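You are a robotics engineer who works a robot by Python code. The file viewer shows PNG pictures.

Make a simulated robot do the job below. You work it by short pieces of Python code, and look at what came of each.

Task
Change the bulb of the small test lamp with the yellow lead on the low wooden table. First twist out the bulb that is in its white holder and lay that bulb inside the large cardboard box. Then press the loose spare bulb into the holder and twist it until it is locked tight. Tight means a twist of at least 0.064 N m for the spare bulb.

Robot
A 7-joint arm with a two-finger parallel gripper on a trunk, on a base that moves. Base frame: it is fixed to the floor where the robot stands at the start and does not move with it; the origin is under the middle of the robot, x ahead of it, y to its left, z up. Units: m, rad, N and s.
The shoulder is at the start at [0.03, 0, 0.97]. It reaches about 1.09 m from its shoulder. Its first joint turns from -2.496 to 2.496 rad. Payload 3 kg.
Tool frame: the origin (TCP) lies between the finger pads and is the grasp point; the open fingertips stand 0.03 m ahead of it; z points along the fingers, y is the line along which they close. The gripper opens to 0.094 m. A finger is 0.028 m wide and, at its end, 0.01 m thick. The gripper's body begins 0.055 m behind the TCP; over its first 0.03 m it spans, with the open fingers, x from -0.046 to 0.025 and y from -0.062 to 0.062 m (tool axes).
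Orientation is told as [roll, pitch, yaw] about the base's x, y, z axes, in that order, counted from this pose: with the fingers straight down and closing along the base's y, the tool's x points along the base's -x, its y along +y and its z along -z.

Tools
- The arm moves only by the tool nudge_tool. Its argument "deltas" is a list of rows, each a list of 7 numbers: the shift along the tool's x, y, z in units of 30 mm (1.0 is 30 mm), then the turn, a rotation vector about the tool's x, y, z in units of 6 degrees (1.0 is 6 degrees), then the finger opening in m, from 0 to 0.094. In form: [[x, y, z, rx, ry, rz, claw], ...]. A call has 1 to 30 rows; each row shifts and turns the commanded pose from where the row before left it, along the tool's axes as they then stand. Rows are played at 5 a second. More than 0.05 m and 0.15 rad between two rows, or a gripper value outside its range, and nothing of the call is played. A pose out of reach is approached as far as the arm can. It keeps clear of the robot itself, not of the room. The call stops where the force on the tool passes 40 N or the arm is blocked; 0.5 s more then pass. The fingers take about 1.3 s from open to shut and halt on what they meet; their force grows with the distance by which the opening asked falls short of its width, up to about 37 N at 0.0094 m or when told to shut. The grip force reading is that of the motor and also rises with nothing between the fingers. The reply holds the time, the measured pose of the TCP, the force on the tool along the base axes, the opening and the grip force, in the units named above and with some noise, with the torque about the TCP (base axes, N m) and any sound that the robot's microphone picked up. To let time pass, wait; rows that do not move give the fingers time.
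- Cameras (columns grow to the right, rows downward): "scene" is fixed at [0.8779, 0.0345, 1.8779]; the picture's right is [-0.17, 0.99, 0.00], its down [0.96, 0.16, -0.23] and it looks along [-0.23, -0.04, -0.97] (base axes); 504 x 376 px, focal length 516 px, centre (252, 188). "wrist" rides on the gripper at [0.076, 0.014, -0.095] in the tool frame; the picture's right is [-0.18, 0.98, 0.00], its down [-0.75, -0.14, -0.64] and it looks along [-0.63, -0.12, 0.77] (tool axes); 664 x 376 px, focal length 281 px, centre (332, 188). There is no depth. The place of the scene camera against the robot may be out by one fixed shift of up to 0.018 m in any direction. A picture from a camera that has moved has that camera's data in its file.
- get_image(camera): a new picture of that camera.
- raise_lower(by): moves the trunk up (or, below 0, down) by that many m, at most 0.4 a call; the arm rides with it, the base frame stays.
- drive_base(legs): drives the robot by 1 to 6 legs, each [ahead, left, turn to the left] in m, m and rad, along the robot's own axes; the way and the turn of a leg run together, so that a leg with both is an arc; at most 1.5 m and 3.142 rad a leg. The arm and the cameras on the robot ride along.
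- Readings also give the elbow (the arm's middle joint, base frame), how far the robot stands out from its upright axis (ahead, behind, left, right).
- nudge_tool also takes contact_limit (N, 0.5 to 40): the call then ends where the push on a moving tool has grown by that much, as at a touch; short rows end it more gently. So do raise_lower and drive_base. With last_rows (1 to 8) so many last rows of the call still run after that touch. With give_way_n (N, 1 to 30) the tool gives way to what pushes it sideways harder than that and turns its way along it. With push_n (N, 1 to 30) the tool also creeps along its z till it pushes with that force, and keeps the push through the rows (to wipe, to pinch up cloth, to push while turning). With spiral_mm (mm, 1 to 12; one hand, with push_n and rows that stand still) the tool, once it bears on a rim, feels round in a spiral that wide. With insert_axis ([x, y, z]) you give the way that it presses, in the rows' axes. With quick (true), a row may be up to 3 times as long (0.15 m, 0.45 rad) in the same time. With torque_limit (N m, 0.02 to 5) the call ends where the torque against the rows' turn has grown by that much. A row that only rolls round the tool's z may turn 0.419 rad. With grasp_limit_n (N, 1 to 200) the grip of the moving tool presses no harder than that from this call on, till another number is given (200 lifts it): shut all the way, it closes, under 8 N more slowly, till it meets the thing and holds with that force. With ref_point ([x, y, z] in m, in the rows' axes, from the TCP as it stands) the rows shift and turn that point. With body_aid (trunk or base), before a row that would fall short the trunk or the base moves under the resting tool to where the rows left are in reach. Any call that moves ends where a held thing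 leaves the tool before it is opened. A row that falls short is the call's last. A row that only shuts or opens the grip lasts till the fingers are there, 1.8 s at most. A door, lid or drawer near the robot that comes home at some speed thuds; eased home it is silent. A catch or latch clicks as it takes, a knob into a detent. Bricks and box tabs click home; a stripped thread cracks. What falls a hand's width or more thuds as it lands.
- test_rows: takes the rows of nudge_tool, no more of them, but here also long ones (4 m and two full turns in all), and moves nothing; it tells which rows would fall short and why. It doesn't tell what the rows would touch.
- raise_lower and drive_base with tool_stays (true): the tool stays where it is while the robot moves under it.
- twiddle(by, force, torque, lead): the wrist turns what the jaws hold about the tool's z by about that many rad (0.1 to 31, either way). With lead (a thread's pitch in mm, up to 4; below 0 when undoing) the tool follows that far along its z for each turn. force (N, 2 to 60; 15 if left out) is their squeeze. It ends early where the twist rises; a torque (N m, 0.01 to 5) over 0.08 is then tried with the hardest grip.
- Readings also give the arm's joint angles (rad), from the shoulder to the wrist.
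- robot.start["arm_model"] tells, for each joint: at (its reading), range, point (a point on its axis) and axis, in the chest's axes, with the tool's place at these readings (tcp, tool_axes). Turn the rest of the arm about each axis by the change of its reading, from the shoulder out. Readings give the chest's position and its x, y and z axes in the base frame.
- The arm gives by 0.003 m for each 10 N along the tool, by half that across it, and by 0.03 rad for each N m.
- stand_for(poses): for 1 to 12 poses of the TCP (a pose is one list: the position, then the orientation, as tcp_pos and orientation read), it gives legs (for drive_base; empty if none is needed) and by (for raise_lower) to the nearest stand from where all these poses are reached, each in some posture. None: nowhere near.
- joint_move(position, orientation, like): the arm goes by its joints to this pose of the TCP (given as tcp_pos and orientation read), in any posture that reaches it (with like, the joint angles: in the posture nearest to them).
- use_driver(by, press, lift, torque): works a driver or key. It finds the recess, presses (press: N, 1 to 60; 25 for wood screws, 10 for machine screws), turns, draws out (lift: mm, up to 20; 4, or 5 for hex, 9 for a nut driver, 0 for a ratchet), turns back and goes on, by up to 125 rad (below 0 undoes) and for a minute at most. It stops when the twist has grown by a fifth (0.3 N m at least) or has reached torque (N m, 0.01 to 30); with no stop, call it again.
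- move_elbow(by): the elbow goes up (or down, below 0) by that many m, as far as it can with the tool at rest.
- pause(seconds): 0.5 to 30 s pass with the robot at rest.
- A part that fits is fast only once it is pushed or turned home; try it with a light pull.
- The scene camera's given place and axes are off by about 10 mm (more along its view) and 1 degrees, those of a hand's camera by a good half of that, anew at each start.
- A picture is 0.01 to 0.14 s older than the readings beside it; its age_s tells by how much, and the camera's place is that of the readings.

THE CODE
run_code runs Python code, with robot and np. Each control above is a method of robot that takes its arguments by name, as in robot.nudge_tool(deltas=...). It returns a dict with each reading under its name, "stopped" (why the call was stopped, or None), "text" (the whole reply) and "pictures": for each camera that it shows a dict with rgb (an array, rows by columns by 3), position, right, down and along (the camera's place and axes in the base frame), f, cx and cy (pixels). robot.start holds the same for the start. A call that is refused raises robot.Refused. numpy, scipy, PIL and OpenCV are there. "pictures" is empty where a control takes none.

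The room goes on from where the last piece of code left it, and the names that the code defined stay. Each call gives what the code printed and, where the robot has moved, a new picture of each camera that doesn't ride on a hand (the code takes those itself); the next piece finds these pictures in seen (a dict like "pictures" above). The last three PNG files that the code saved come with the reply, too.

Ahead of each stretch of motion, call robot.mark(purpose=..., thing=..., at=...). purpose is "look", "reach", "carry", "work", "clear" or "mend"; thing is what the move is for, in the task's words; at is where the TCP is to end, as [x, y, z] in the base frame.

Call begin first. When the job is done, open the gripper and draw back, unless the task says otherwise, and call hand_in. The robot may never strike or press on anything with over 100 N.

Request:
begin()

```text
The code runs in /workdir/runs/start0.
t: 0.0
tcp_pos: [0.4007, -0.3251, 0.8623]
orientation: [0.0, -0.001, -0.001]
ft_force: [-0.7, 0.3, 0.8]
ft_torque: [-0.03, 0.01, 0.0]
grip_width: 0.094
grip_force: 0.1
joint angles: [0.796, 0.262, -0.108, 0.45, 0.293, 0.187, -0.892]
elbow: [0.3327, -0.239, 1.3002]
trunk travel left (down, up): [-0.061, 0.329]
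robot x, y, heading: [-0.0011, -0.0027, -0.0]
stands out: [0.465, 0.281, 0.253, 0.39]
chest position: [0.0019, -0.003, 1.0535]
chest axes: [[1.0, 0.0, -0.002], [0.0, 1.0, 0.0017], [0.002, -0.0017, 1.0]]
at 0 s; pictures: scene
```

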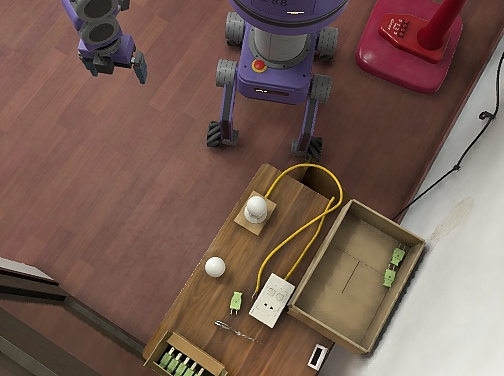

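```python
from PIL import Image
import cv2, json
s=robot.start
for k,v in s.items():
    if k not in('pictures','text'): print(k,v)
p=s['pictures']['scene']
print({k:v for k,v in p.items() if k!='rgb'})
def save(p,name,box=None,sc=2):
    im=Image.fromarray(p['rgb'] if isinstance(p,dict) else p)
    if box: im=im.crop(box)
    im=im.resize((int(im.width*sc),int(im.height*sc)),Image.BICUBIC); im.save(name)
save(p,'a.png',(130,140,440,376),4)
r=robot.get_image(camera='wrist')
print(r.keys())
w=r['pictures']['wrist']
print({k:v for k,v in w.items() if k!='rgb'})
save(w,'w.png',None,2)
```

```text
stopped None
t 0.0
tcp_pos [0.4007, -0.3251, 0.8623]
orientation [0.0, -0.001, -0.001]
ft_force [-0.7, 0.3, 0.8]
ft_torque [-0.03, 0.01, 0.0]
grip_width 0.094
grip_force 0.1
joint angles [0.796, 0.262, -0.108, 0.45, 0.293, 0.187, -0.892]
elbow [0.3327, -0.239, 1.3002]
trunk travel left (down, up) [-0.061, 0.329]
robot x, y, heading [-0.0011, -0.0027, -0.0]
stands out [0.465, 0.281, 0.253, 0.39]
chest position [0.0019, -0.003, 1.0535]
chest axes [[1.0, 0.0, -0.002], [0.0, 1.0, 0.0017], [0.002, -0.0017, 1.0]]
arm_model {'at': [0.79657, 0.26145, -0.10908, 0.45082, 0.29287, 0.18658, -0.89117], 'range': [[-2.46091, 2.46091], [-0.41888, 0.64577], [-0.62832, 0.62832], [-0.29671, 0.64577], [-2.86234, 2.86234], [-0.68068, 0.68068], [-3.00197, 3.00197]], 'point': [[0.0281, 0.0016, -0.0841], [0.0638, -0.035, 0.126], [0.1361, -0.0983, 0.2225], [0.329, -0.2378, 0.2462], [0.3519, -0.2661, 0.1886], [0.3964, -0.3209, 0.0067], [0.3966, -0.321, -0.0533]], 'axis': [[0.002, -0.0017, -1.0], [2.1448, 2.0976, 0.0008], [0.9925, -1.0143, -1.4093], [2.3657, 3.1666, -0.6131], [0.3364, -0.415, -0.8454], [2.3333, 1.8856, 0.0028], [0.0033, -0.0025, -1.0]], 'slides': [False, False, False, False, False, False, False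], 'tcp': [0.397, -0.3214, -0.1883], 'tool_axes': [[-1.0, -0.0001, -0.0033], [-0.0001, 1.0, -0.0025], [0.0033, -0.0025, -1.0]]}
{'position': array([0.8779, 0.0345, 1.8779]), 'right': array([-0.1654,  0.9862,  0.    ]), 'down': array([ 0.9596,  0.161 , -0.2308]), 'along': array([-0.2276, -0.0382, -0.973 ]), 'f': 516.5, 'cx': 252.0, 'cy': 188.0, 'age_s': 0.076}
dict_keys(['stopped', 'text', 'taken', 'pictures'])
{'position': array([ 0.3246, -0.3082,  0.9576]), 'right': array([1.836e-01, 9.830e-01, 7.000e-04]), 'down': array([ 0.7541, -0.1413,  0.6413]), 'along': array([ 0.6305, -0.1173, -0.7673]), 'f': 281.3, 'cx': 332.0, 'cy': 188.0, 'age_s': 0.089}
at 0 s; pictures: a.png, w.png
```

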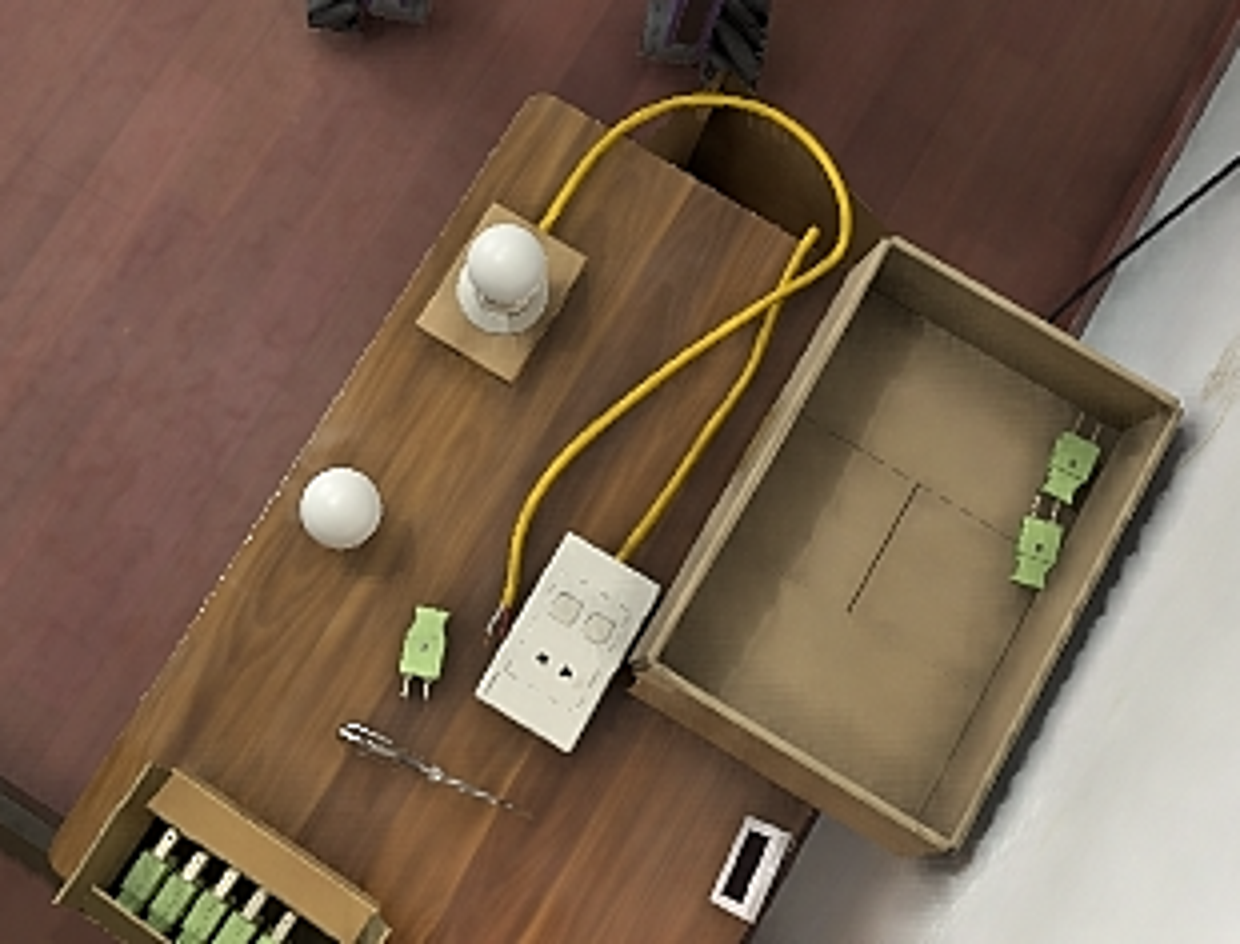

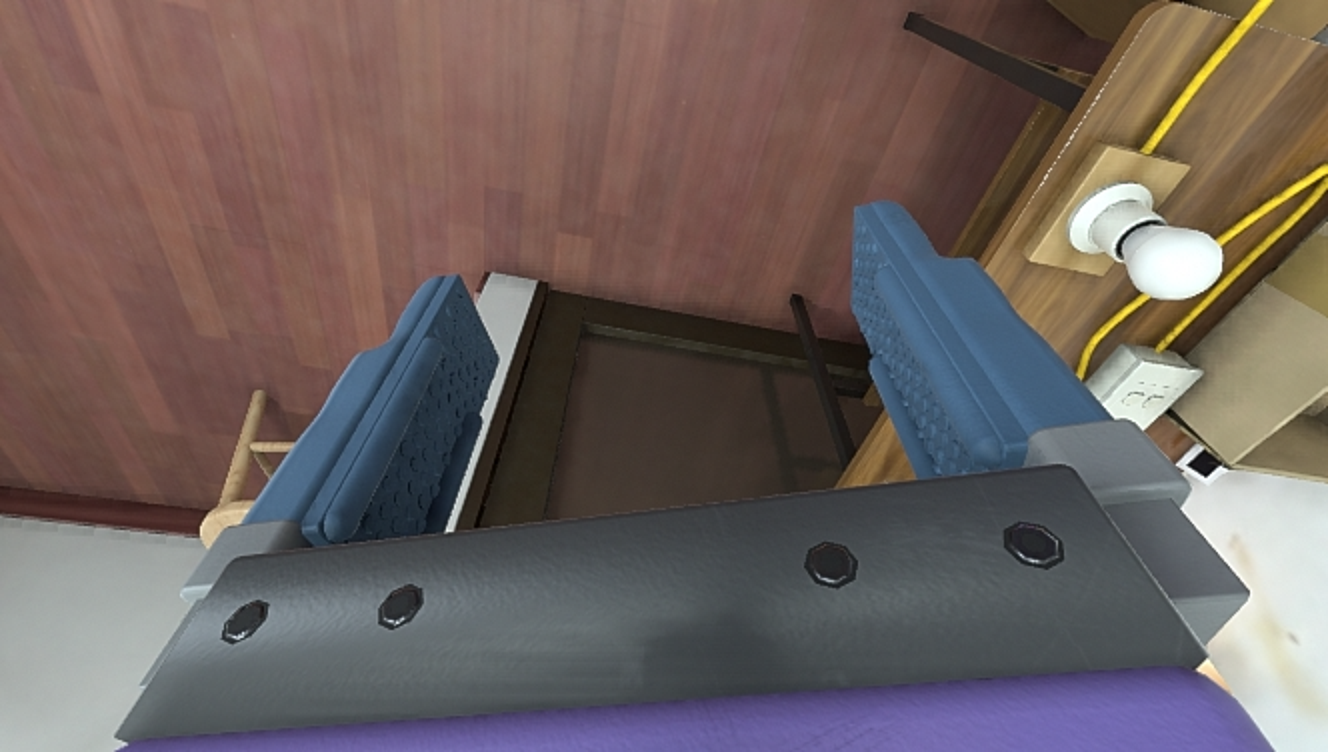

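```python
def ray(p,u,v):
    d=np.array(p['along'])+np.array(p['right'])*(u-p['cx'])/p['f']+np.array(p['down'])*(v-p['cy'])/p['f']
    return np.array(p['position']),d/np.linalg.norm(d)
def tri(*rs):
    A=np.zeros((3,3));b=np.zeros(3)
    for o,d in rs:
        M=np.eye(3)-np.outer(d,d);A+=M;b+=M@o
    x=np.linalg.solve(A,b)
    return x,[float(np.linalg.norm(np.cross(x-o,d))) for o,d in rs]
def onz(p,u,v,z):
    o,d=ray(p,u,v);return o+d*(z-o[2])/d[2]
def proj(p,x):
    d=np.array(x)-p['position'];z=d@p['along']
    return np.array([p['cx']+p['f']*(d@p['right'])/z,p['cy']+p['f']*(d@p['down'])/z])
np.set_printoptions(precision=4,suppress=True)
S0=p;W0=w
sc=lambda a,b:(130+a/4,140+b/4)
for n,a,b in [('globe',(507,262),(1178,262)),('board1',(497,204),(1106,145)),('board2',(587,256),(1190,165)),('board3',(416,323),(1028,260)),('board4',(511,382),(1105,275)),('tabcorner',(540,95),(1160,2)),('sw corner',(570,533),(1146,346)),('swc2',(661,584),(1203,371))]:
    print(n,tri(ray(S0,*sc(*a)),ray(W0,b[0]/2,b[1]/2)))
save(W0,'w.png',(480,0,664,260),5)
save(S0,'a.png',(190,180,290,290),10)
```

```text
globe (array([0.6053, 0.0156, 0.5829]), [0.017818133156806793, 0.017818133156806807])
board1 (array([ 0.5471, -0.    ,  0.4917]), [0.01843244429614288, 0.01843244429614314])
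board2 (array([0.5736, 0.0665, 0.4986]), [0.018811360635560742, 0.018811360635560923])
board3 (array([ 0.6412, -0.0396,  0.4938]), [0.017303083035711, 0.017303083035711087])
board4 (array([0.6693, 0.031 , 0.4974]), [0.01853512129449916, 0.018535121294499236])
tabcorner (array([0.4572, 0.016 , 0.4774]), [0.020934446853379772, 0.020934446853379664])
sw corner (array([0.7604, 0.0883, 0.5046]), [0.021871937614523343, 0.02187193761452329])
swc2 (array([0.7876, 0.1467, 0.5194]), [0.016237886729288133, 0.016237886729288335])
at 0 s; pictures: w.png, a.png
```

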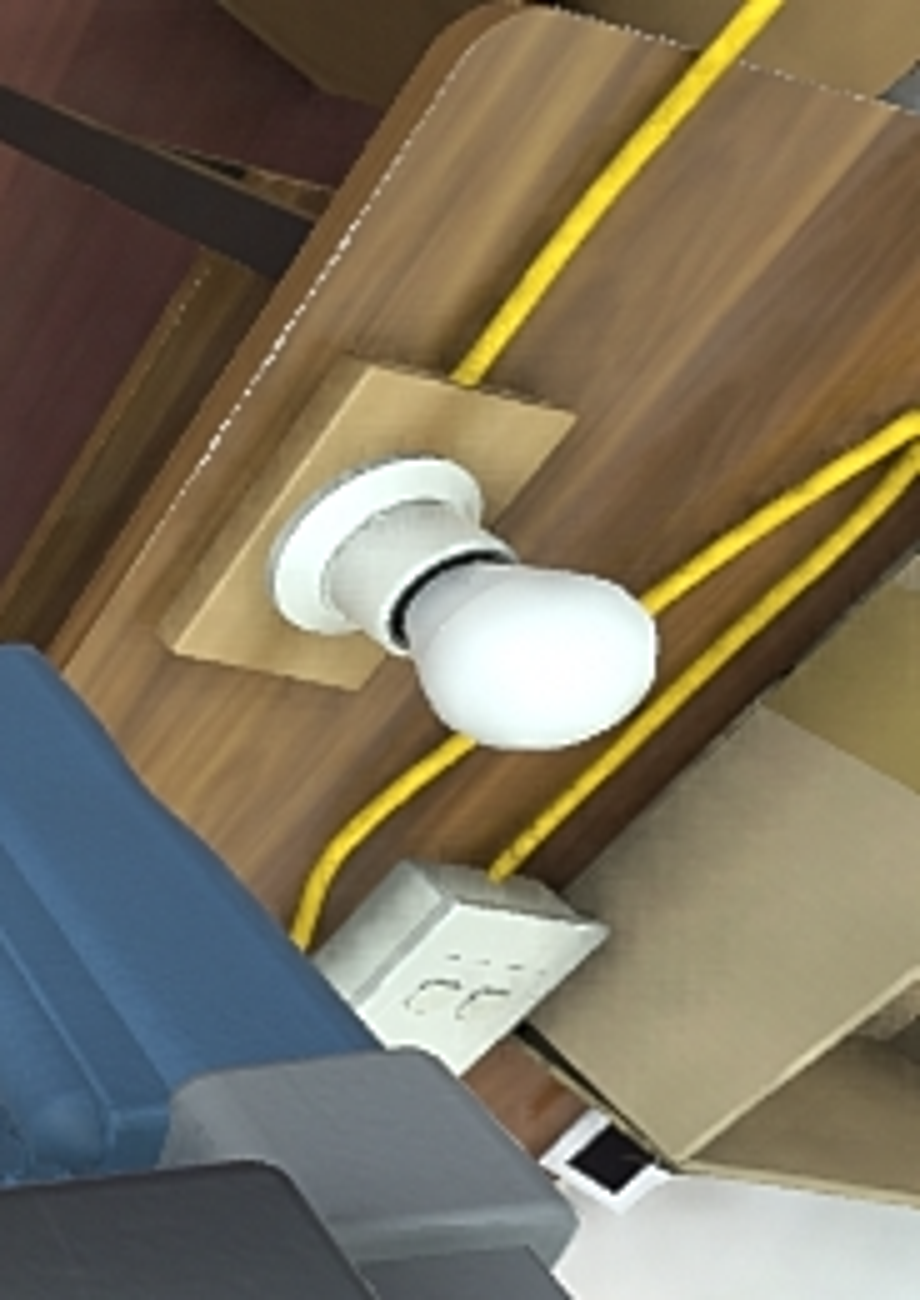

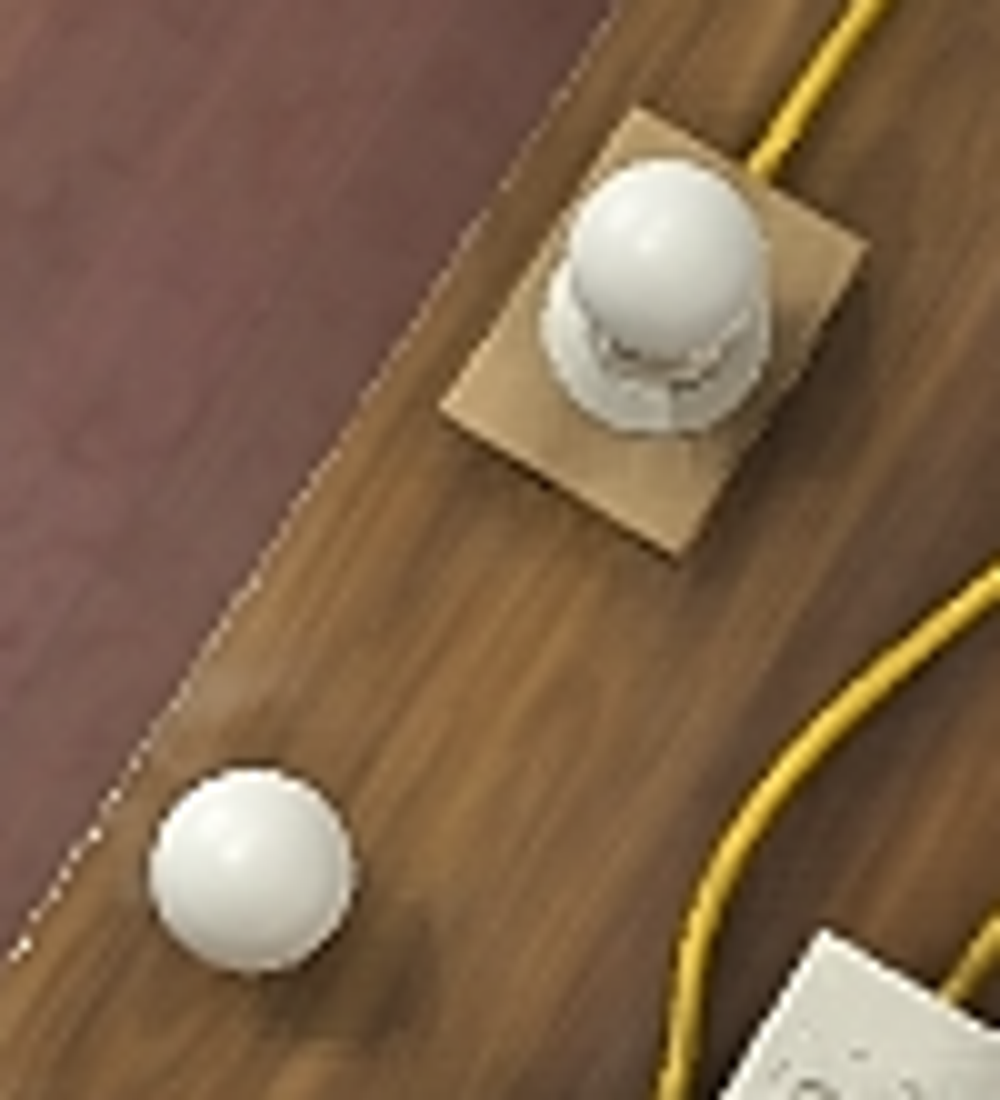

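```python
from scipy.spatial.transform import Rotation as Rot
R0=np.diag([-1.,1,-1])
def Rof(o): return Rot.from_euler('xyz',o).as_matrix()@R0
def oof(R): return Rot.from_matrix(R@R0).as_euler('xyz')
last=dict(robot.start)
def pose(r=None):
    r=r or last
    return np.array(r['tcp_pos']),Rof(r['orientation'])
def show(r):
    print({k:r.get(k) for k in ['stopped','t','tcp_pos','orientation','ft_force','ft_torque','grip_width','grip_force','joint angles']})
def rows_from(poses,P=None,R=None):
    if P is None: P,R=pose()
    rows=[]
    for (q,Q,c) in poses:
        d=R.T@(np.array(q)-P)/0.03
        rv=Rot.from_matrix(R.T@Q).as_rotvec()/np.radians(6)
        rows.append([*map(float,d),*map(float,rv),float(c)])
        P,R=np.array(q),Q
    return rows
def line(q,o,claw,step=0.03,astep=0.12,P=None,R=None,n=None):
    if P is None: P,R=pose()
    Q=Rof(o);q=np.array(q)
    rv=Rot.from_matrix(R.T@Q).as_rotvec()
    n=n or max(1,int(np.ceil(max(np.linalg.norm(q-P)/step,np.linalg.norm(rv)/astep))))
    return [(P+(q-P)*i/n,R@Rot.from_rotvec(rv*i/n).as_matrix(),claw) for i in range(1,n+1)]
def nudge(rows,**k):
    global last
    r=robot.nudge_tool(deltas=rows,**k);last=r;show(r);return r
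def go(q,o,claw,step=0.03,astep=0.12,**k):
    return nudge(rows_from(line(q,o,claw,step,astep)),**k)
P,R=pose()
camT=R.T@(W0['position']-P); camR=R.T@np.c_[W0['right'],W0['down'],W0['along']]
print(camT,camR)
def wcam(q,o):
    R=Rof(o);A=R@camR
    return dict(position=np.array(q)+R@camT,right=A[:,0],down=A[:,1],along=A[:,2],f=281.3,cx=332,cy=188)
sp=onz(S0,215.2,267,0.55);print('spare',sp)
for z in (0.58,0.6):
  print([onz(S0,*sc(*a),z) for a in [(888,237),(1183,403),(957,853),(635,668)]])
for q in ([0.52,-0.12,0.78],[0.54,-0.09,0.77],[0.56,-0.05,0.75],[0.6,0.015,0.68]):
    c=wcam(q,[0,0,0]);print(q,proj(c,[0.605,0.0156,0.583]),proj(c,sp),proj(c,sp-[0,0,0.07]))
print(robot.test_rows(deltas=rows_from(line([0.56,-0.05,0.75],[0,0,0],0.094)+[([0.605,0.015,0.68],Rof([0,0,0]),0.094),([0.605,0.015,0.58],Rof([0,0,0]),0.094)]))['text'])
print(robot.stand_for(poses=[[0.605,0.015,0.58,0,0,0],[0.605,0.015,0.7,0,0,0],[sp[0],sp[1],0.54,0,0,0],[sp[0],sp[1],0.66,0,0,0],[0.72,0.28,0.52,0,0,0.5],[0.72,0.28,0.72,0,0,0.5]])['text'])
save(S0,'a.png',(50,0,180,100),8)
for y in (-0.047,0.047): print(proj(S0,P+R@[0,y,0.03]))
```

```text
[ 0.076   0.0168 -0.0954] [[-0.1826 -0.7549 -0.6298]
 [ 0.9832 -0.1405 -0.1167]
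 [-0.0005 -0.6405  0.7679]]
spare [ 0.787  -0.0759  0.55  ]
[array([0.5611, 0.2418, 0.58  ]), array([0.6367, 0.4382, 0.58  ]), array([0.9298, 0.3286, 0.58  ]), array([0.8548, 0.1219, 0.58  ])]
[array([0.566 , 0.2387, 0.6   ]), array([0.6404, 0.432 , 0.6   ]), array([0.929, 0.324, 0.6  ]), array([0.8551, 0.1205, 0.6   ])]
[0.52, -0.12, 0.78] [463.6271 113.7092] [386.2704 216.3727] [380.6022 188.9984]
[0.54, -0.09, 0.77] [439.5344 105.2253] [367.4058 214.6167] [363.5766 186.5123]
[0.56, -0.05, 0.75] [404.3058 101.5875] [340.7583 218.303 ] [339.7487 188.4088]
[0.6, 0.015, 0.68] [330.2411 104.1889] [285.543 243.5  ] [291.6834 204.9947]
every row is in reach
legs: [[0.15, 0.075, 0.0]]
by: 0.0
[106.2792  60.3696]
[147.8878  66.8748]
at 0 s; pictures: scene, a.png
```

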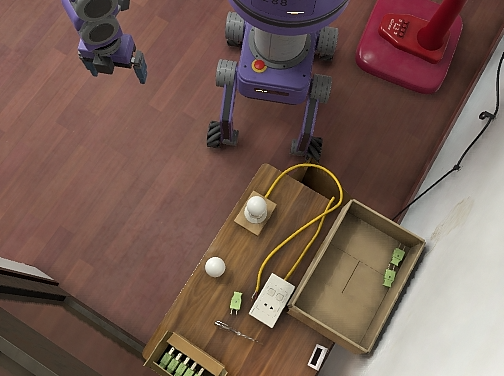

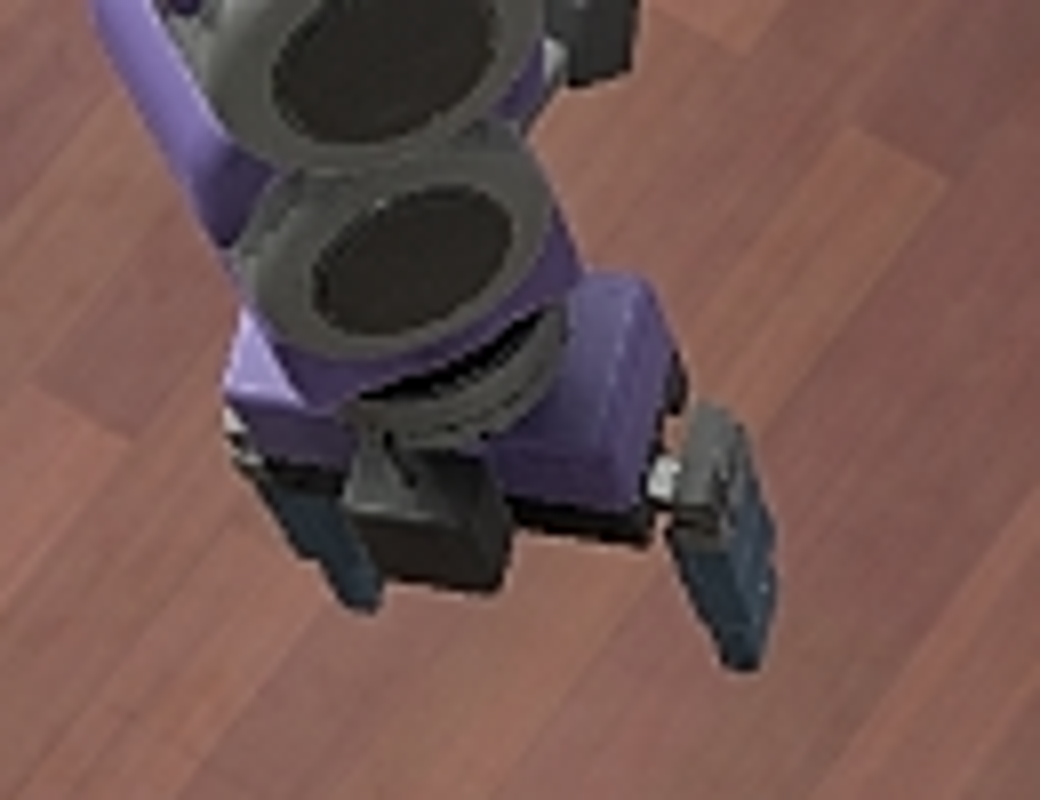

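```python
for nm,ps in [('lamp',[[0.585,0.03,0.57,0,0,0],[0.585,0.03,0.7,0,0,0]]),('spare',[[0.76,-0.06,0.54,0,0,0]]),('spare up',[[0.76,-0.06,0.64,0,0,0]]),('box',[[0.69,0.29,0.52,0,0,0.5]]),('box2',[[0.66,0.28,0.52,0,0,0.5]]),('boxup',[[0.66,0.28,0.72,0,0,0.5]])]:
    print(nm,robot.stand_for(poses=ps)['text'])
    print(robot.test_rows(deltas=rows_from([([0.585,0.03,0.7],Rof([0,0,0]),0.09)]+[(q[:3],Rof(q[3:]),0.09) for q in ps]))['text'])
am=robot.start['arm_model']
def fk(q,chest=None):
    T=np.eye(4)
    for i in range(7):
        a=np.array(am['axis'][i]);pt=np.array(am['point'][i])
        Ri=Rot.from_rotvec(a*(q[i]-am['at'][i])).as_matrix()
        Ti=np.eye(4);Ti[:3,:3]=Ri;Ti[:3,3]=pt-Ri@pt
        T=T@Ti
    c=np.array(chest if chest is not None else last['chest position']);A=np.array(last['chest axes']).T
    return c+A@(T[:3,:3]@am['tcp']+T[:3,3]),A@T[:3,:3]@np.array(am['tool_axes']).T
from scipy.optimize import least_squares
lo,hi=np.array(am['range']).T
def ik(pq,o,chest=None,q0=None):
    def f(q):
        a,b=fk(q,chest);return np.r_[a-pq,0.3*Rot.from_matrix(b@Rof(o).T).as_rotvec()]
    s=least_squares(f,np.clip(q0 if q0 is not None else [0,0.3,0,0.3,0,0.2,0],lo+1e-3,hi-1e-3),bounds=(lo,hi));return s.x,np.linalg.norm(s.fun)
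for pq in ([0.585,0.03,0.57],[0.76,-0.06,0.54],[0.76,-0.06,0.64],[0.69,0.29,0.52],[0.66,0.28,0.72]):
    print(pq,ik(np.array(pq),[0,0,0]),ik(np.array(pq),[0,0,0],[0.0019,-0.003,0.995]))
print('wheels',onz(S0,310+8,160-11,0.05),onz(S0,215+8,148-11,0.05),'floorbox',onz(S0,308+8,166-11,0.2),onz(S0,308+8,166-11,0.0))
```

```text
lamp legs: []
by: 0.0
every row is in reach
spare legs: [[0.15, 0.075, 0.0]]
by: 0.0
would fall short: row 2 (row 2: joint 2 at its end (1 is at the shoulder); short by 0.088 m and 0.0 rad; no clear posture reaches the last pose from here; it does with the base 0.2 m ahead and 0.0 to the left; with body_aid the robot looks for a place from which the rows are in reach)
spare up legs: [[0.075, 0.0, 0.0]]
by: 0.0
would fall short: row 2 (row 2: joint 2 at its end (1 is at the shoulder); short by 0.038 m and 0.0 rad; no clear posture reaches the last pose from here; it does with the base 0.1 m ahead and 0.0 to the left; it does with the tool turned by [0.0, -0.262, 0.0] rad about the base axes; with body_aid the robot looks for a place from which the rows are in reach)
box legs: [[0.15, 0.075, 0.0]]
by: 0.0
would fall short: row 2 (row 2: joint 2 at its end (1 is at the shoulder); short by 0.107 m and 0.157 rad; no clear posture reaches the last pose from here; it does with the base 0.2 m ahead and 0.0 to the left; with body_aid the robot looks for a place from which the rows are in reach)
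box2 legs: [[0.075, 0.075, 0.0]]
by: 0.0
would fall short: row 2 (row 2: joint 2 at its end (1 is at the shoulder); short by 0.08 m and 0.122 rad; no clear posture reaches the last pose from here; it does with the base 0.1 m ahead and 0.0 to the left; with body_aid the robot looks for a place from which the rows are in reach)
boxup legs: []
by: 0.0
every row is in reach
[0.585, 0.03, 0.57] (array([-0.0117,  0.6109, -0.0194,  0.0728, -0.0117,  0.3243,  0.0553]), np.float64(0.031184639734162568)) (array([ 0.0704,  0.5841, -0.0756,  0.0722, -0.0305,  0.3676,  0.0922]), np.float64(3.3901199656355183e-07))
[0.76, -0.06, 0.54] (array([ 0.1229,  0.5837, -0.0196,  0.0728, -0.0075,  0.2894, -0.0811]), np.float64(0.1752596895943561)) (array([ 0.1216,  0.561 , -0.0197,  0.0728, -0.0046,  0.3198, -0.0807]), np.float64(0.14598644174867523))
[0.76, -0.06, 0.64] (array([ 0.1207,  0.5438, -0.0198,  0.0728, -0.0024,  0.3428, -0.0805]), np.float64(0.12741566155286216)) (array([ 0.1197,  0.5182, -0.0199,  0.0728,  0.0007,  0.3766, -0.0802]), np.float64(0.10453047594339752))
[0.69, 0.29, 0.52] (array([-0.3722,  0.5933, -0.0195,  0.0728, -0.0088,  0.2807,  0.4145]), np.float64(0.1779537185401768)) (array([-0.3736,  0.571 , -0.0196,  0.0728, -0.0059,  0.3107,  0.4149]), np.float64(0.14725041050104204))
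[0.66, 0.28, 0.72] (array([-0.3805,  0.5138, -0.0199,  0.0728,  0.0012,  0.4018,  0.4199]), np.float64(0.06302083417411895)) (array([-0.3815,  0.4852, -0.0199,  0.0728,  0.0046,  0.4392,  0.4202]), np.float64(0.045094361764613775))
wheels [0.2635 0.1792 0.05  ] [ 0.2757 -0.1761  0.05  ] floorbox [0.3361 0.1636 0.2   ] [0.2716 0.179  0.    ]
at 0 s; pictures: scene
```

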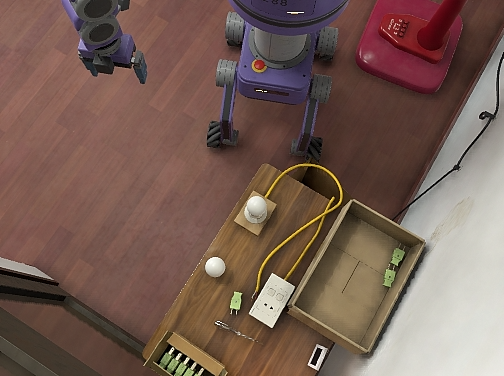

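```python
# correct scene camera: fit shift+rotation using fingertips and rays shared with the wrist picture
pairs=[((507,262),(1178,262)),((497,204),(1108,146)),((587,256),(1190,165)),((416,323),(1030,260)),((511,382),(1103,275))]
def adj(p,x):
    Q=Rot.from_rotvec(x[3:6]).as_matrix();q=dict(p)
    q['position']=p['position']+x[:3]
    for k in('right','down','along'): q[k]=Q@p[k]
    return q
P,R=pose()
def f(x):
    c=adj(S0,x);e=[]
    e+=list((proj(c,P+R@[-0.008,-0.052,0.03])-[50+365/8,608/8])/1.5)
    e+=list((proj(c,P+R@[-0.008,0.052,0.03])-[50+742/8,670/8])/1.5)
    for a,b in pairs:
        (o1,d1),(o2,d2)=ray(c,*sc(*a)),ray(W0,b[0]/2,b[1]/2)
        n=np.cross(d1,d2);e.append((o1-o2)@n/np.linalg.norm(n)/0.012)
    return np.r_[e,x[:3]/0.013,x[3:]/0.012]
sx=least_squares(f,np.zeros(6)).x;print(sx,f(sx))
S=adj(S0,sx)
for a,b in pairs+[((540,95),(1160,2))]: print(tri(ray(S,*sc(*a)),ray(W0,b[0]/2,b[1]/2)))
print('leg foot',onz(W0,455,10,0),onz(W0,398,149,0))
print('floor box bottom',onz(W0,524,0,0),onz(W0,543,18,0),onz(W0,556,22,0))
for z in (0.15,0.25,0.35): print('floor box top corner',onz(S,308,167,z))
print('wheels',onz(S,315,162,0.05),onz(S,213,148,0.05))
print('table',[onz(S,*sc(*a),0.47) for a in [(540,95),(50,865),(805,235),(815,810)]])
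print('box',[onz(S,*sc(*a),0.58) for a in [(888,237),(1183,403),(957,853),(635,668)]])
print('spare',onz(S,215.2,267,0.54))
print('red thing',onz(S,358,62,0.03),onz(S,435,95,0.03))
save(S0,'a.png',(190,0,400,220),5)
save(W0,'w.png',(420,0,664,140),5)
```

```text
[-0.0129  0.0042  0.0036  0.0067  0.0154 -0.0007] [ 0.278   0.09   -0.4035 -0.166   0.2143  0.1892  0.1811  0.2859  0.227
 -0.9936  0.3224  0.2752  0.5585  1.2804 -0.056 ]
(array([0.5858, 0.0173, 0.5959]), [0.0012858279669263238, 0.0012858279669264135])
(array([0.5284, 0.0023, 0.5102]), [0.0011349865864645578, 0.001134986586464658])
(array([0.5547, 0.0685, 0.5127]), [0.0010864706387661899, 0.0010864706387662246])
(array([ 0.6193, -0.0372,  0.5134]), [0.001715288171595512, 0.0017152881715953724])
(array([0.6481, 0.0319, 0.5119]), [0.0013620533847389226, 0.0013620533847387424])
(array([0.44  , 0.0193, 0.4917]), [0.002367149631865877, 0.0023671496318660155])
leg foot [0.5153 0.02   0.    ] [ 0.9611 -0.1595  0.    ]
floor box bottom [0.5263 0.2109 0.    ] [0.5838 0.277  0.    ] [0.602 0.318 0.   ]
floor box top corner [0.3245 0.163  0.15  ]
floor box top corner [0.3557 0.1558 0.25  ]
floor box top corner [0.3869 0.1486 0.35  ]
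wheels [0.2698 0.1931 0.05  ] [ 0.2795 -0.1895  0.05  ]
table [array([0.4353, 0.0176, 0.47  ]), array([ 1.0044, -0.2136,  0.47  ]), array([0.5055, 0.2173, 0.47  ]), array([0.8885, 0.2732, 0.47  ])]
box [array([0.5258, 0.2566, 0.58  ]), array([0.6021, 0.4545, 0.58  ]), array([0.8973, 0.3426, 0.58  ]), array([0.8218, 0.1351, 0.58  ])]
spare [ 0.7524 -0.0639  0.54  ]
red thing [-0.1739  0.3065  0.03  ] [-0.0845  0.6183  0.03  ]
at 0 s; pictures: a.png, w.png
```

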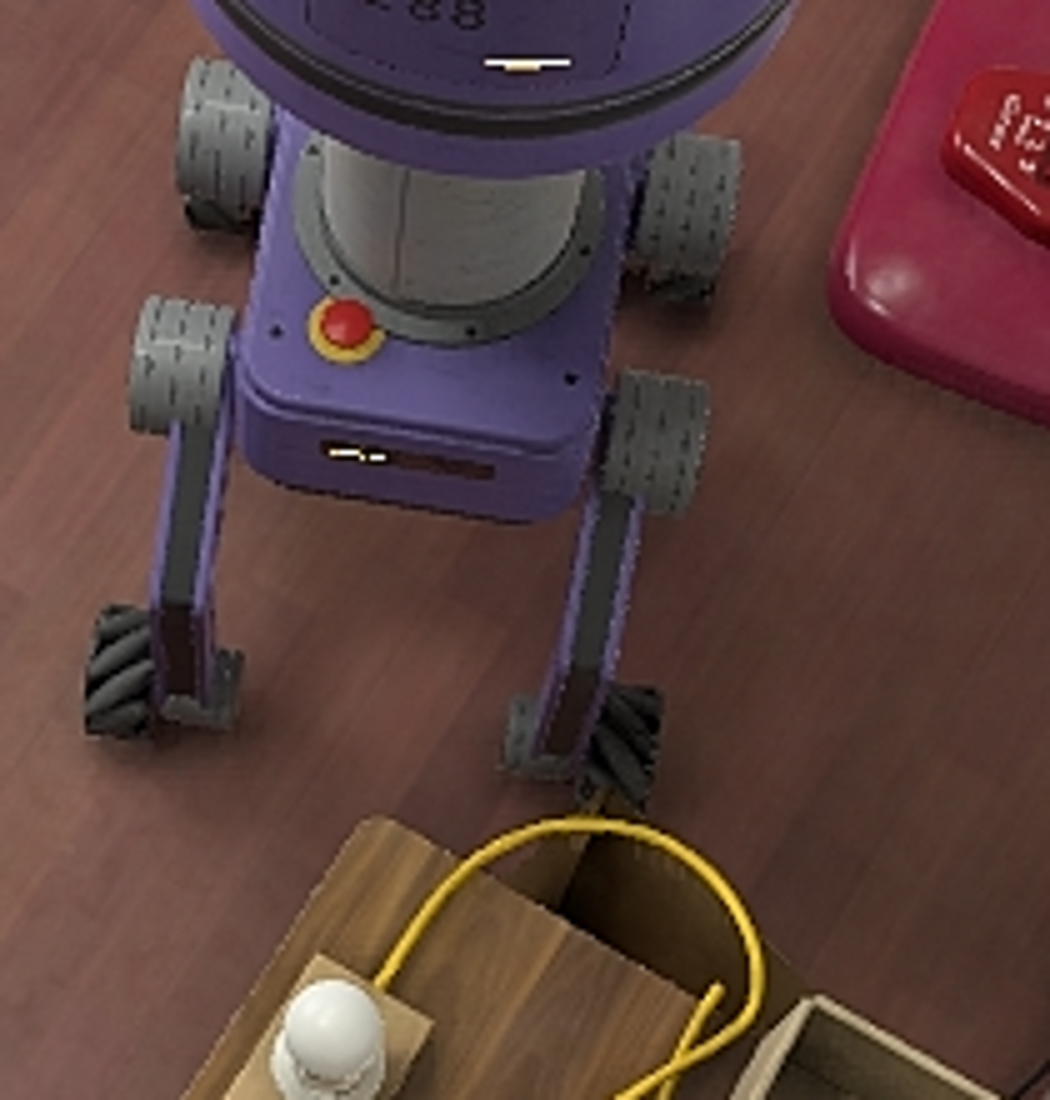

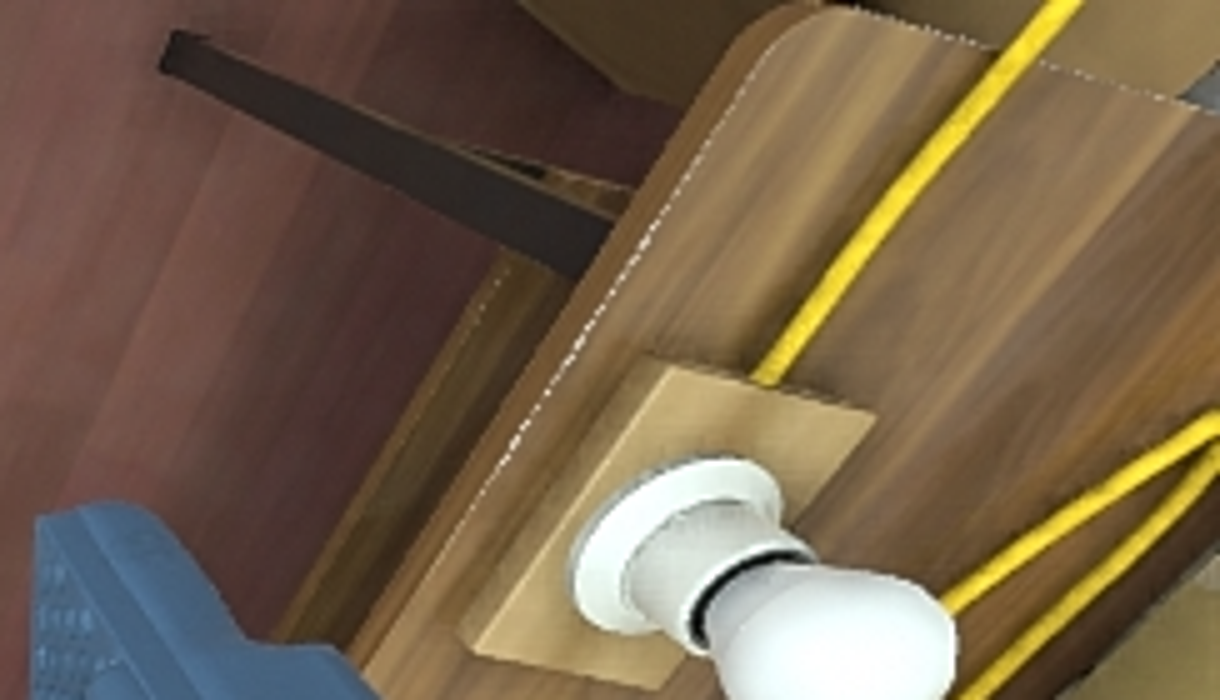

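```python
def rel(b,q,yaw):
    c,s_=np.cos(b[2]),np.sin(b[2]);d=np.array(q[:2])-b[:2]
    return [c*d[0]+s_*d[1],-s_*d[0]+c*d[1],q[2],0,0,yaw-b[2]]
for b in (np.array([0.23,-0.24,0.96]),np.array([0.26,-0.25,1.03])):
  print(b)
  for nm,q in [('lampup',[0.586,0.017,0.73]),('lamp',[0.586,0.017,0.59]),('spare',[0.752,-0.064,0.55]),('spareup',[0.752,-0.064,0.68]),('boxup',[0.66,0.29,0.72]),('box',[0.66,0.29,0.55]),('boxlow',[0.65,0.28,0.535])]:
    t=rel(b,q,b[2])
    print(' ',nm,np.round(t,3),robot.test_rows(deltas=rows_from([([0.45,-0.15,0.73],Rof([0,0,0]),0.09),(t[:3],Rof(t[3:]),0.09)]))['text'])
```

```text
[ 0.23 -0.24  0.96]
  lampup [ 0.415 -0.144  0.73   0.     0.     0.   ] every row is in reach
  lamp [ 0.415 -0.144  0.59   0.     0.     0.   ] every row is in reach
  spare [ 0.444 -0.327  0.55   0.     0.     0.   ] every row is in reach
  spareup [ 0.444 -0.327  0.68   0.     0.     0.   ] every row is in reach
  boxup [ 0.681 -0.048  0.72   0.     0.     0.   ] every row is in reach
  box [ 0.681 -0.048  0.55   0.     0.     0.   ] would fall short: row 2 (row 2: joint 2 at its end (1 is at the shoulder); short by 0.013 m and 0.0 rad; the last pose is in reach with the trunk moved by -0.05 m; with body_aid the robot looks for a place from which the rows are in reach)
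  boxlow [ 0.667 -0.046  0.535  0.     0.     0.   ] would fall short: row 2 (row 2: joint 2 at its end (1 is at the shoulder); short by 0.013 m and 0.0 rad; the last pose is in reach with the trunk moved by -0.05 m; with body_aid the robot looks for a place from which the rows are in reach)
[ 0.26 -0.25  1.03]
  lampup [ 0.397 -0.142  0.73   0.     0.     0.   ] every row is in reach
  lamp [ 0.397 -0.142  0.59   0.     0.     0.   ] every row is in reach
  spare [ 0.413 -0.326  0.55   0.     0.     0.   ] every row is in reach
  spareup [ 0.413 -0.326  0.68   0.     0.     0.   ] every row is in reach
  boxup [ 0.669 -0.065  0.72   0.     0.     0.   ] every row is in reach
  box [ 0.669 -0.065  0.55   0.     0.     0.   ] would fall short: row 2 (row 2: joint 2 at its end (1 is at the shoulder); short by 0.005 m and 0.0 rad; the last pose is in reach with the trunk moved by -0.05 m; with body_aid the robot looks for a place from which the rows are in reach)
  boxlow [ 0.655 -0.061  0.535  0.     0.     0.   ] would fall short: row 2 (row 2: joint 2 at its end (1 is at the shoulder); short by 0.004 m and 0.0 rad; the last pose is in reach with the trunk moved by -0.05 m; with body_aid the robot looks for a place from which the rows are in reach)
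at 0 s; pictures: scene
```

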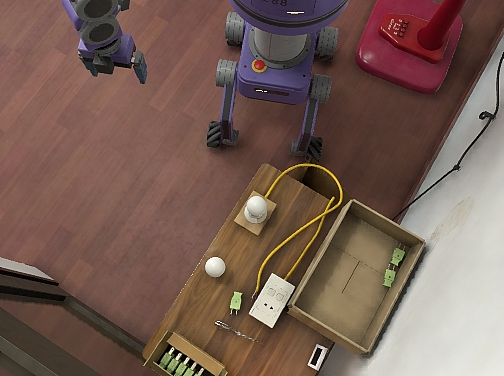

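```python
th=1.0;d=np.array([0.261,-0.232])
V=np.array([[np.sin(th),-(1-np.cos(th))],[1-np.cos(th),np.sin(th)]])/th
al=np.linalg.solve(V,d);print(al)
robot.mark(purpose='reach',thing='bulb in the white holder of the test lamp',at=[0.748,-0.071,0.862])
r=robot.drive_base(legs=[[float(al[0]),float(al[1]),th]]);last=r;print(r['text'])
def wpic():
    w=robot.get_image(camera='wrist')['pictures']['wrist'];w['tcp']=pose();return w
W1=wpic();save(W1,'w.png',None,2)
```

```text
[ 0.1229 -0.3428]
t: 3.4
tcp_pos: [0.7483, -0.0715, 0.8626]
orientation: [0.003, 0.002, 0.991]
ft_force: [0.2, -0.1, -0.4]
ft_torque: [-0.02, 0.0, 0.02]
grip_width: 0.094
grip_force: 0.0
joint angles: [0.796, 0.262, -0.11, 0.45, 0.293, 0.187, -0.89]
elbow: [0.6405, -0.0837, 1.303]
trunk travel left (down, up): [-0.061, 0.329]
robot x, y, heading: [0.2567, -0.2305, 0.994]
stands out: [0.466, 0.287, 0.271, 0.39]
chest position: [0.261, -0.2293, 1.0545]
chest axes: [[0.5482, 0.8363, -0.002], [-0.8363, 0.5482, 0.0017], [0.0025, 0.0008, 1.0]]
at 3 s; pictures: scene, w.png
```

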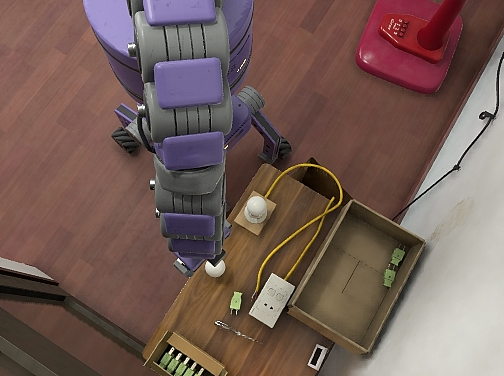

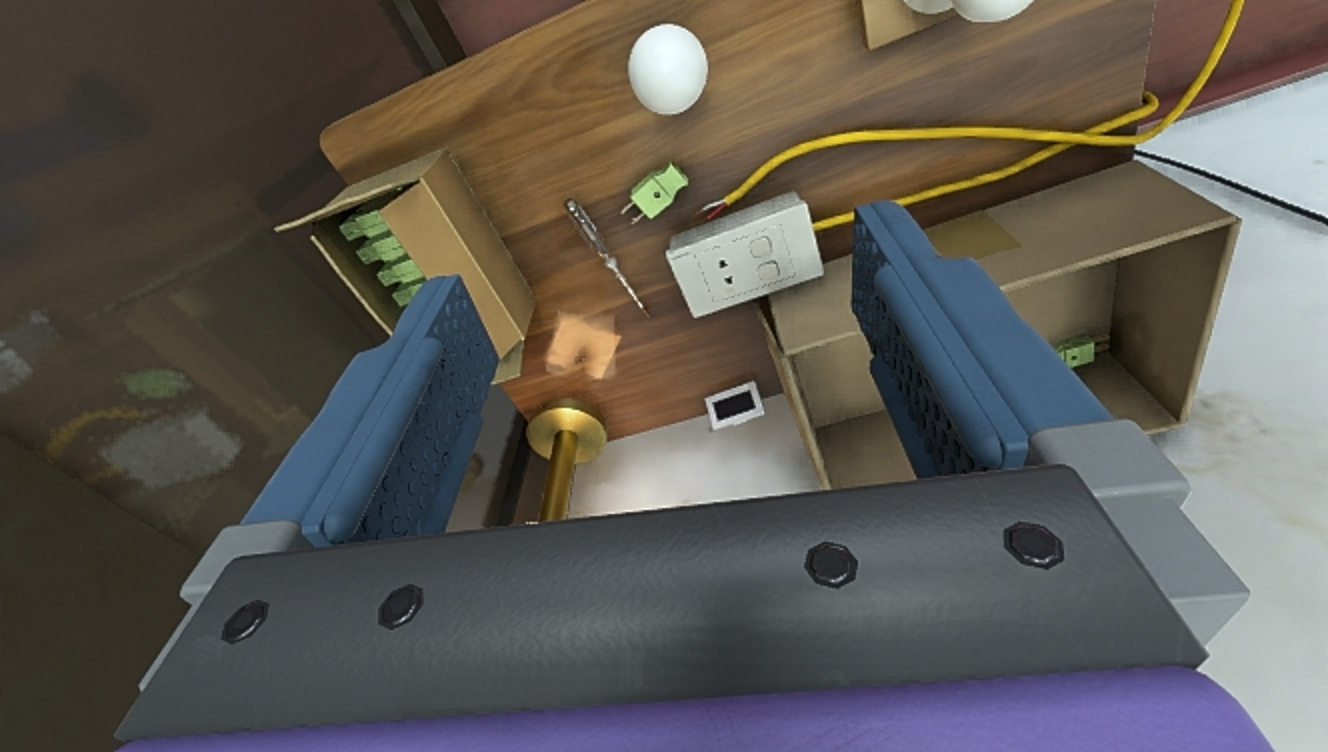

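```python
h=lambda W,a,b:ray(W,a/2,b/2)
print('board4',tri(h(W1,869,50),h(W0,1103,275)),tri(h(W1,869,50),ray(S,*sc(511,382))))
print('swc2',tri(h(W1,824,275),h(W0,1203,371)),tri(h(W1,824,275),ray(S,*sc(661,584))))
print('spare',tri(h(W1,668,69),ray(S,215.2,267)))
print('box c1',tri(h(W1,1240,218),ray(S,*sc(888,237))))
print('box c2',tri(h(W1,1187,425),ray(S,*sc(1183,403))))
print('box c4',tri(h(W1,785,355),ray(S,*sc(645,668))),tri(h(W1,785,355),h(W0,1230,466)))
print('box c1 bottom',tri(h(W1,1135,160),(tri(h(W1,1240,218),ray(S,*sc(888,237)))[0],np.array([0,0,1.]))))
print('plug in box',tri(h(W1,1075,352),ray(S,*sc(1073,463))))
print('plug',tri(h(W1,657,195),ray(S,*sc(424,648))))
print('driver tip',tri(h(W1,649,317),ray(S,*sc(522,812))))
save(W1,'w.png',(280,0,540,130),5)
```

```text
board4 (array([0.6439, 0.0276, 0.5168]), [0.001460266709527498, 0.0014602667095273759]) (array([0.6451, 0.0311, 0.5016]), [0.002228672673897085, 0.0022286726738971548])
swc2 (array([0.7617, 0.1419, 0.5354]), [0.0010007368153606413, 0.001000736815360555]) (array([0.7644, 0.1483, 0.5234]), [0.0004210431653004696, 0.0004210431653006306])
spare (array([ 0.7508, -0.0638,  0.5308]), [0.001129826893367236, 0.0011298268933672242])
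box c1 (array([0.5305, 0.2524, 0.6038]), [0.0014739831926293646, 0.0014739831926292453])
box c2 (array([0.6058, 0.4472, 0.6029]), [0.0008819463271200419, 0.0008819463271200329])
box c4 (array([0.8188, 0.1414, 0.5953]), [0.002905499299131008, 0.0029054992991308544]) (array([0.8101, 0.131 , 0.6129]), [0.0010822638111871706, 0.0010822638111873117])
box c1 bottom (array([0.5295, 0.2519, 0.4958]), [0.0011263801475744461, 0.0011263801475744394])
plug in box (array([0.6368, 0.4093, 0.5055]), [0.002584891482365623, 0.002584891482365679])
plug (array([0.8282, 0.0039, 0.4934]), [0.0013598712075703224, 0.001359871207570162])
driver tip (array([0.9188, 0.0844, 0.4968]), [0.0020845449359664044, 0.002084544935966407])
at 3 s; pictures: w.png
```

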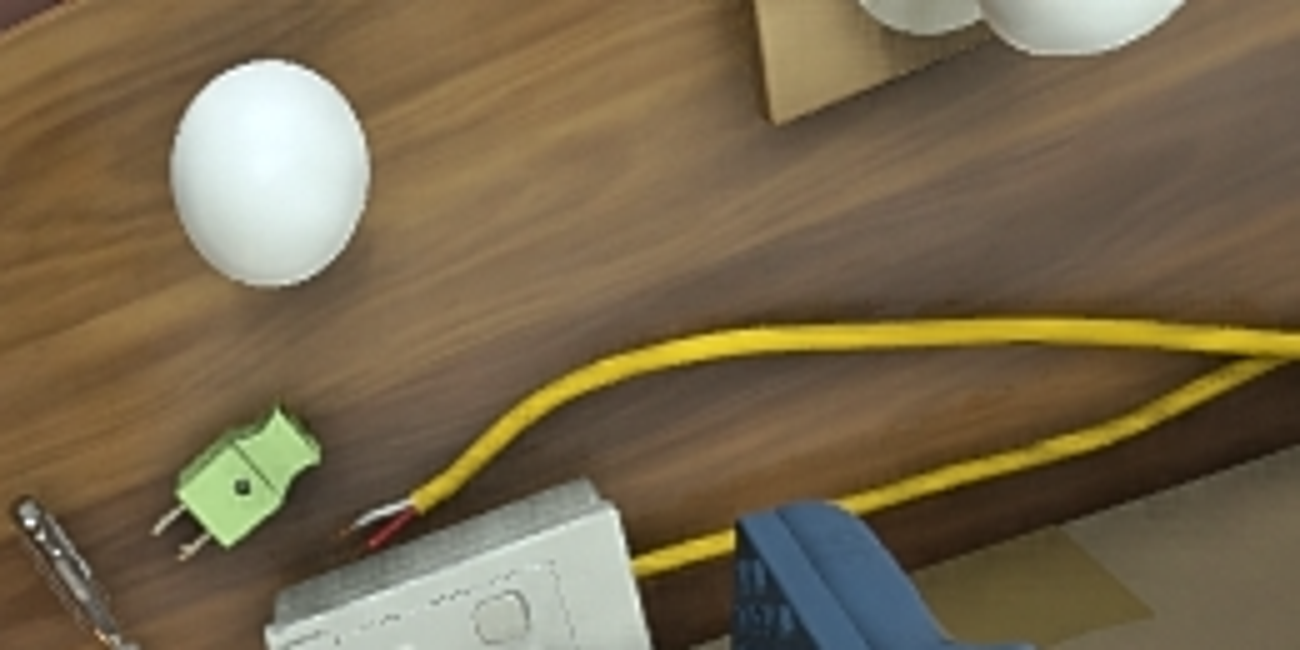

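```python
def smooth(q,o,claw,n,via=None,c0=None):
    P,R=pose();Q=Rof(o);q=np.array(q,float)
    rv=Rot.from_matrix(R.T@Q).as_rotvec();out=[]
    pts=[P]+[np.array(v,float) for v in (via or [])]+[q]
    for i in range(1,n+1):
        t=i/n;s_=0.5*t+0.5*(3*t*t-2*t**3)
        b=list(pts)
        while len(b)>1: b=[b[j]*(1-s_)+b[j+1]*s_ for j in range(len(b)-1)]
        out.append((b[0],R@Rot.from_rotvec(rv*s_).as_matrix(),claw))
    return out
tgt=[0.583,0.015,0.69]
rows=rows_from(smooth(tgt,[0,0,-0.25],0.094,12,via=[[0.61,0.0,0.80]]))
print(robot.test_rows(deltas=rows)['text'])
robot.mark(purpose='reach',thing='bulb in the white holder of the test lamp',at=tgt)
nudge(rows)
W2=wpic();save(W2,'w.png',None,2)
```

```text
every row is in reach
{'stopped': None, 't': 6.8, 'tcp_pos': [0.5836, 0.0148, 0.6916], 'orientation': [0.002, -0.002, -0.247], 'ft_force': [-0.3, 0.1, 0.3], 'ft_torque': [0.04, 0.0, -0.02], 'grip_width': 0.094, 'grip_force': 0.1, 'joint angles': [0.298, 0.367, 0.185, 0.543, 0.799, -0.077, -0.185]}
at 7 s; pictures: scene, w.png
```

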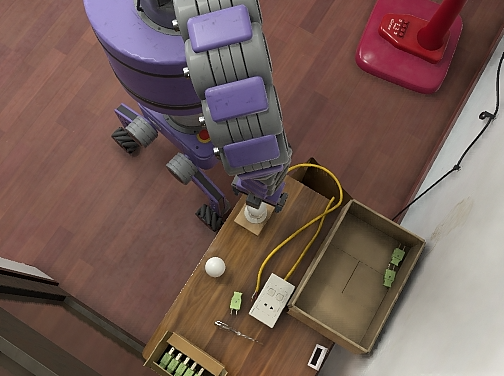

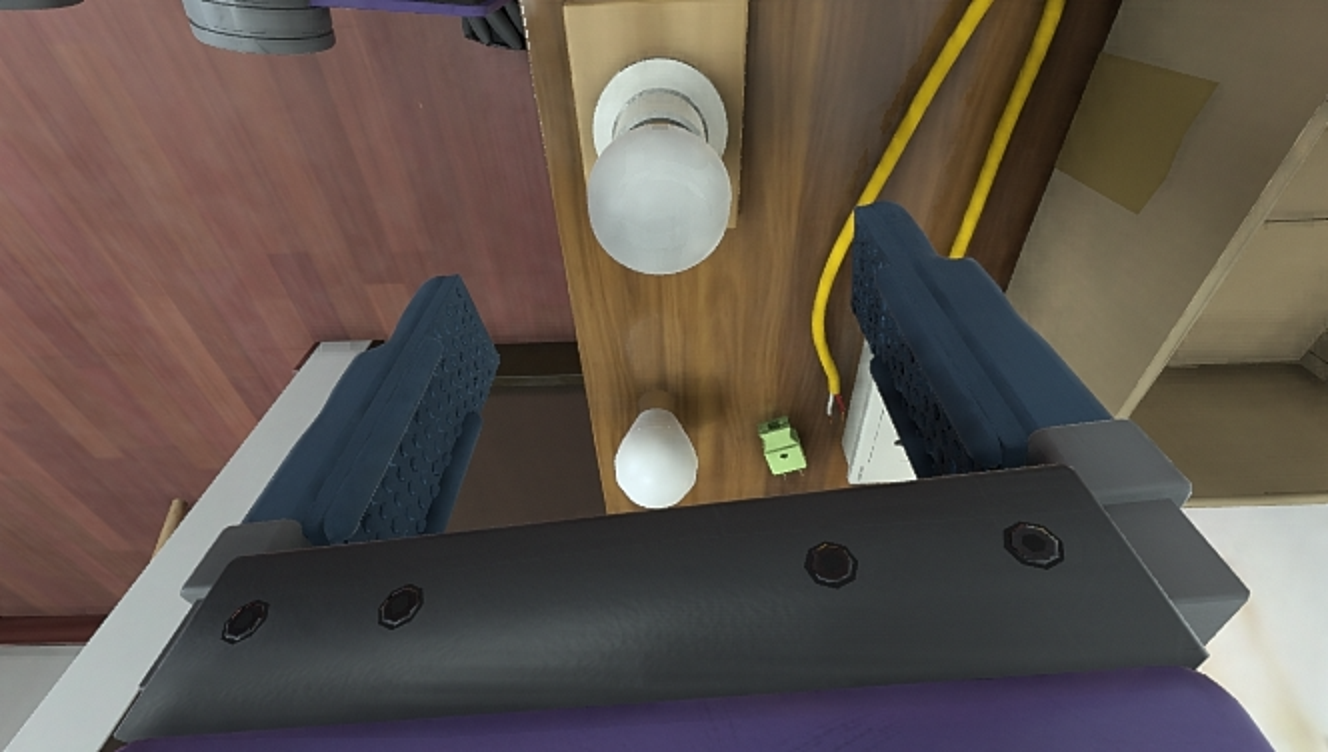

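```python
def wavg(n=8):
    ws=[wpic() for _ in range(n)];w=dict(ws[-1])
    w['fl']=np.mean([x['rgb'].astype(float) for x in ws],0);w['rgb']=w['fl'].round().astype(np.uint8)
    for k in('position','right','down','along'): w[k]=np.mean([x[k] for x in ws],0)
    return w
W2=wavg()
save(W2,'a.png',(295,185,365,260),14)
save(W2,'b.png',(275,0,385,145),8)
```

```text
at 7 s; pictures: a.png, b.png
```

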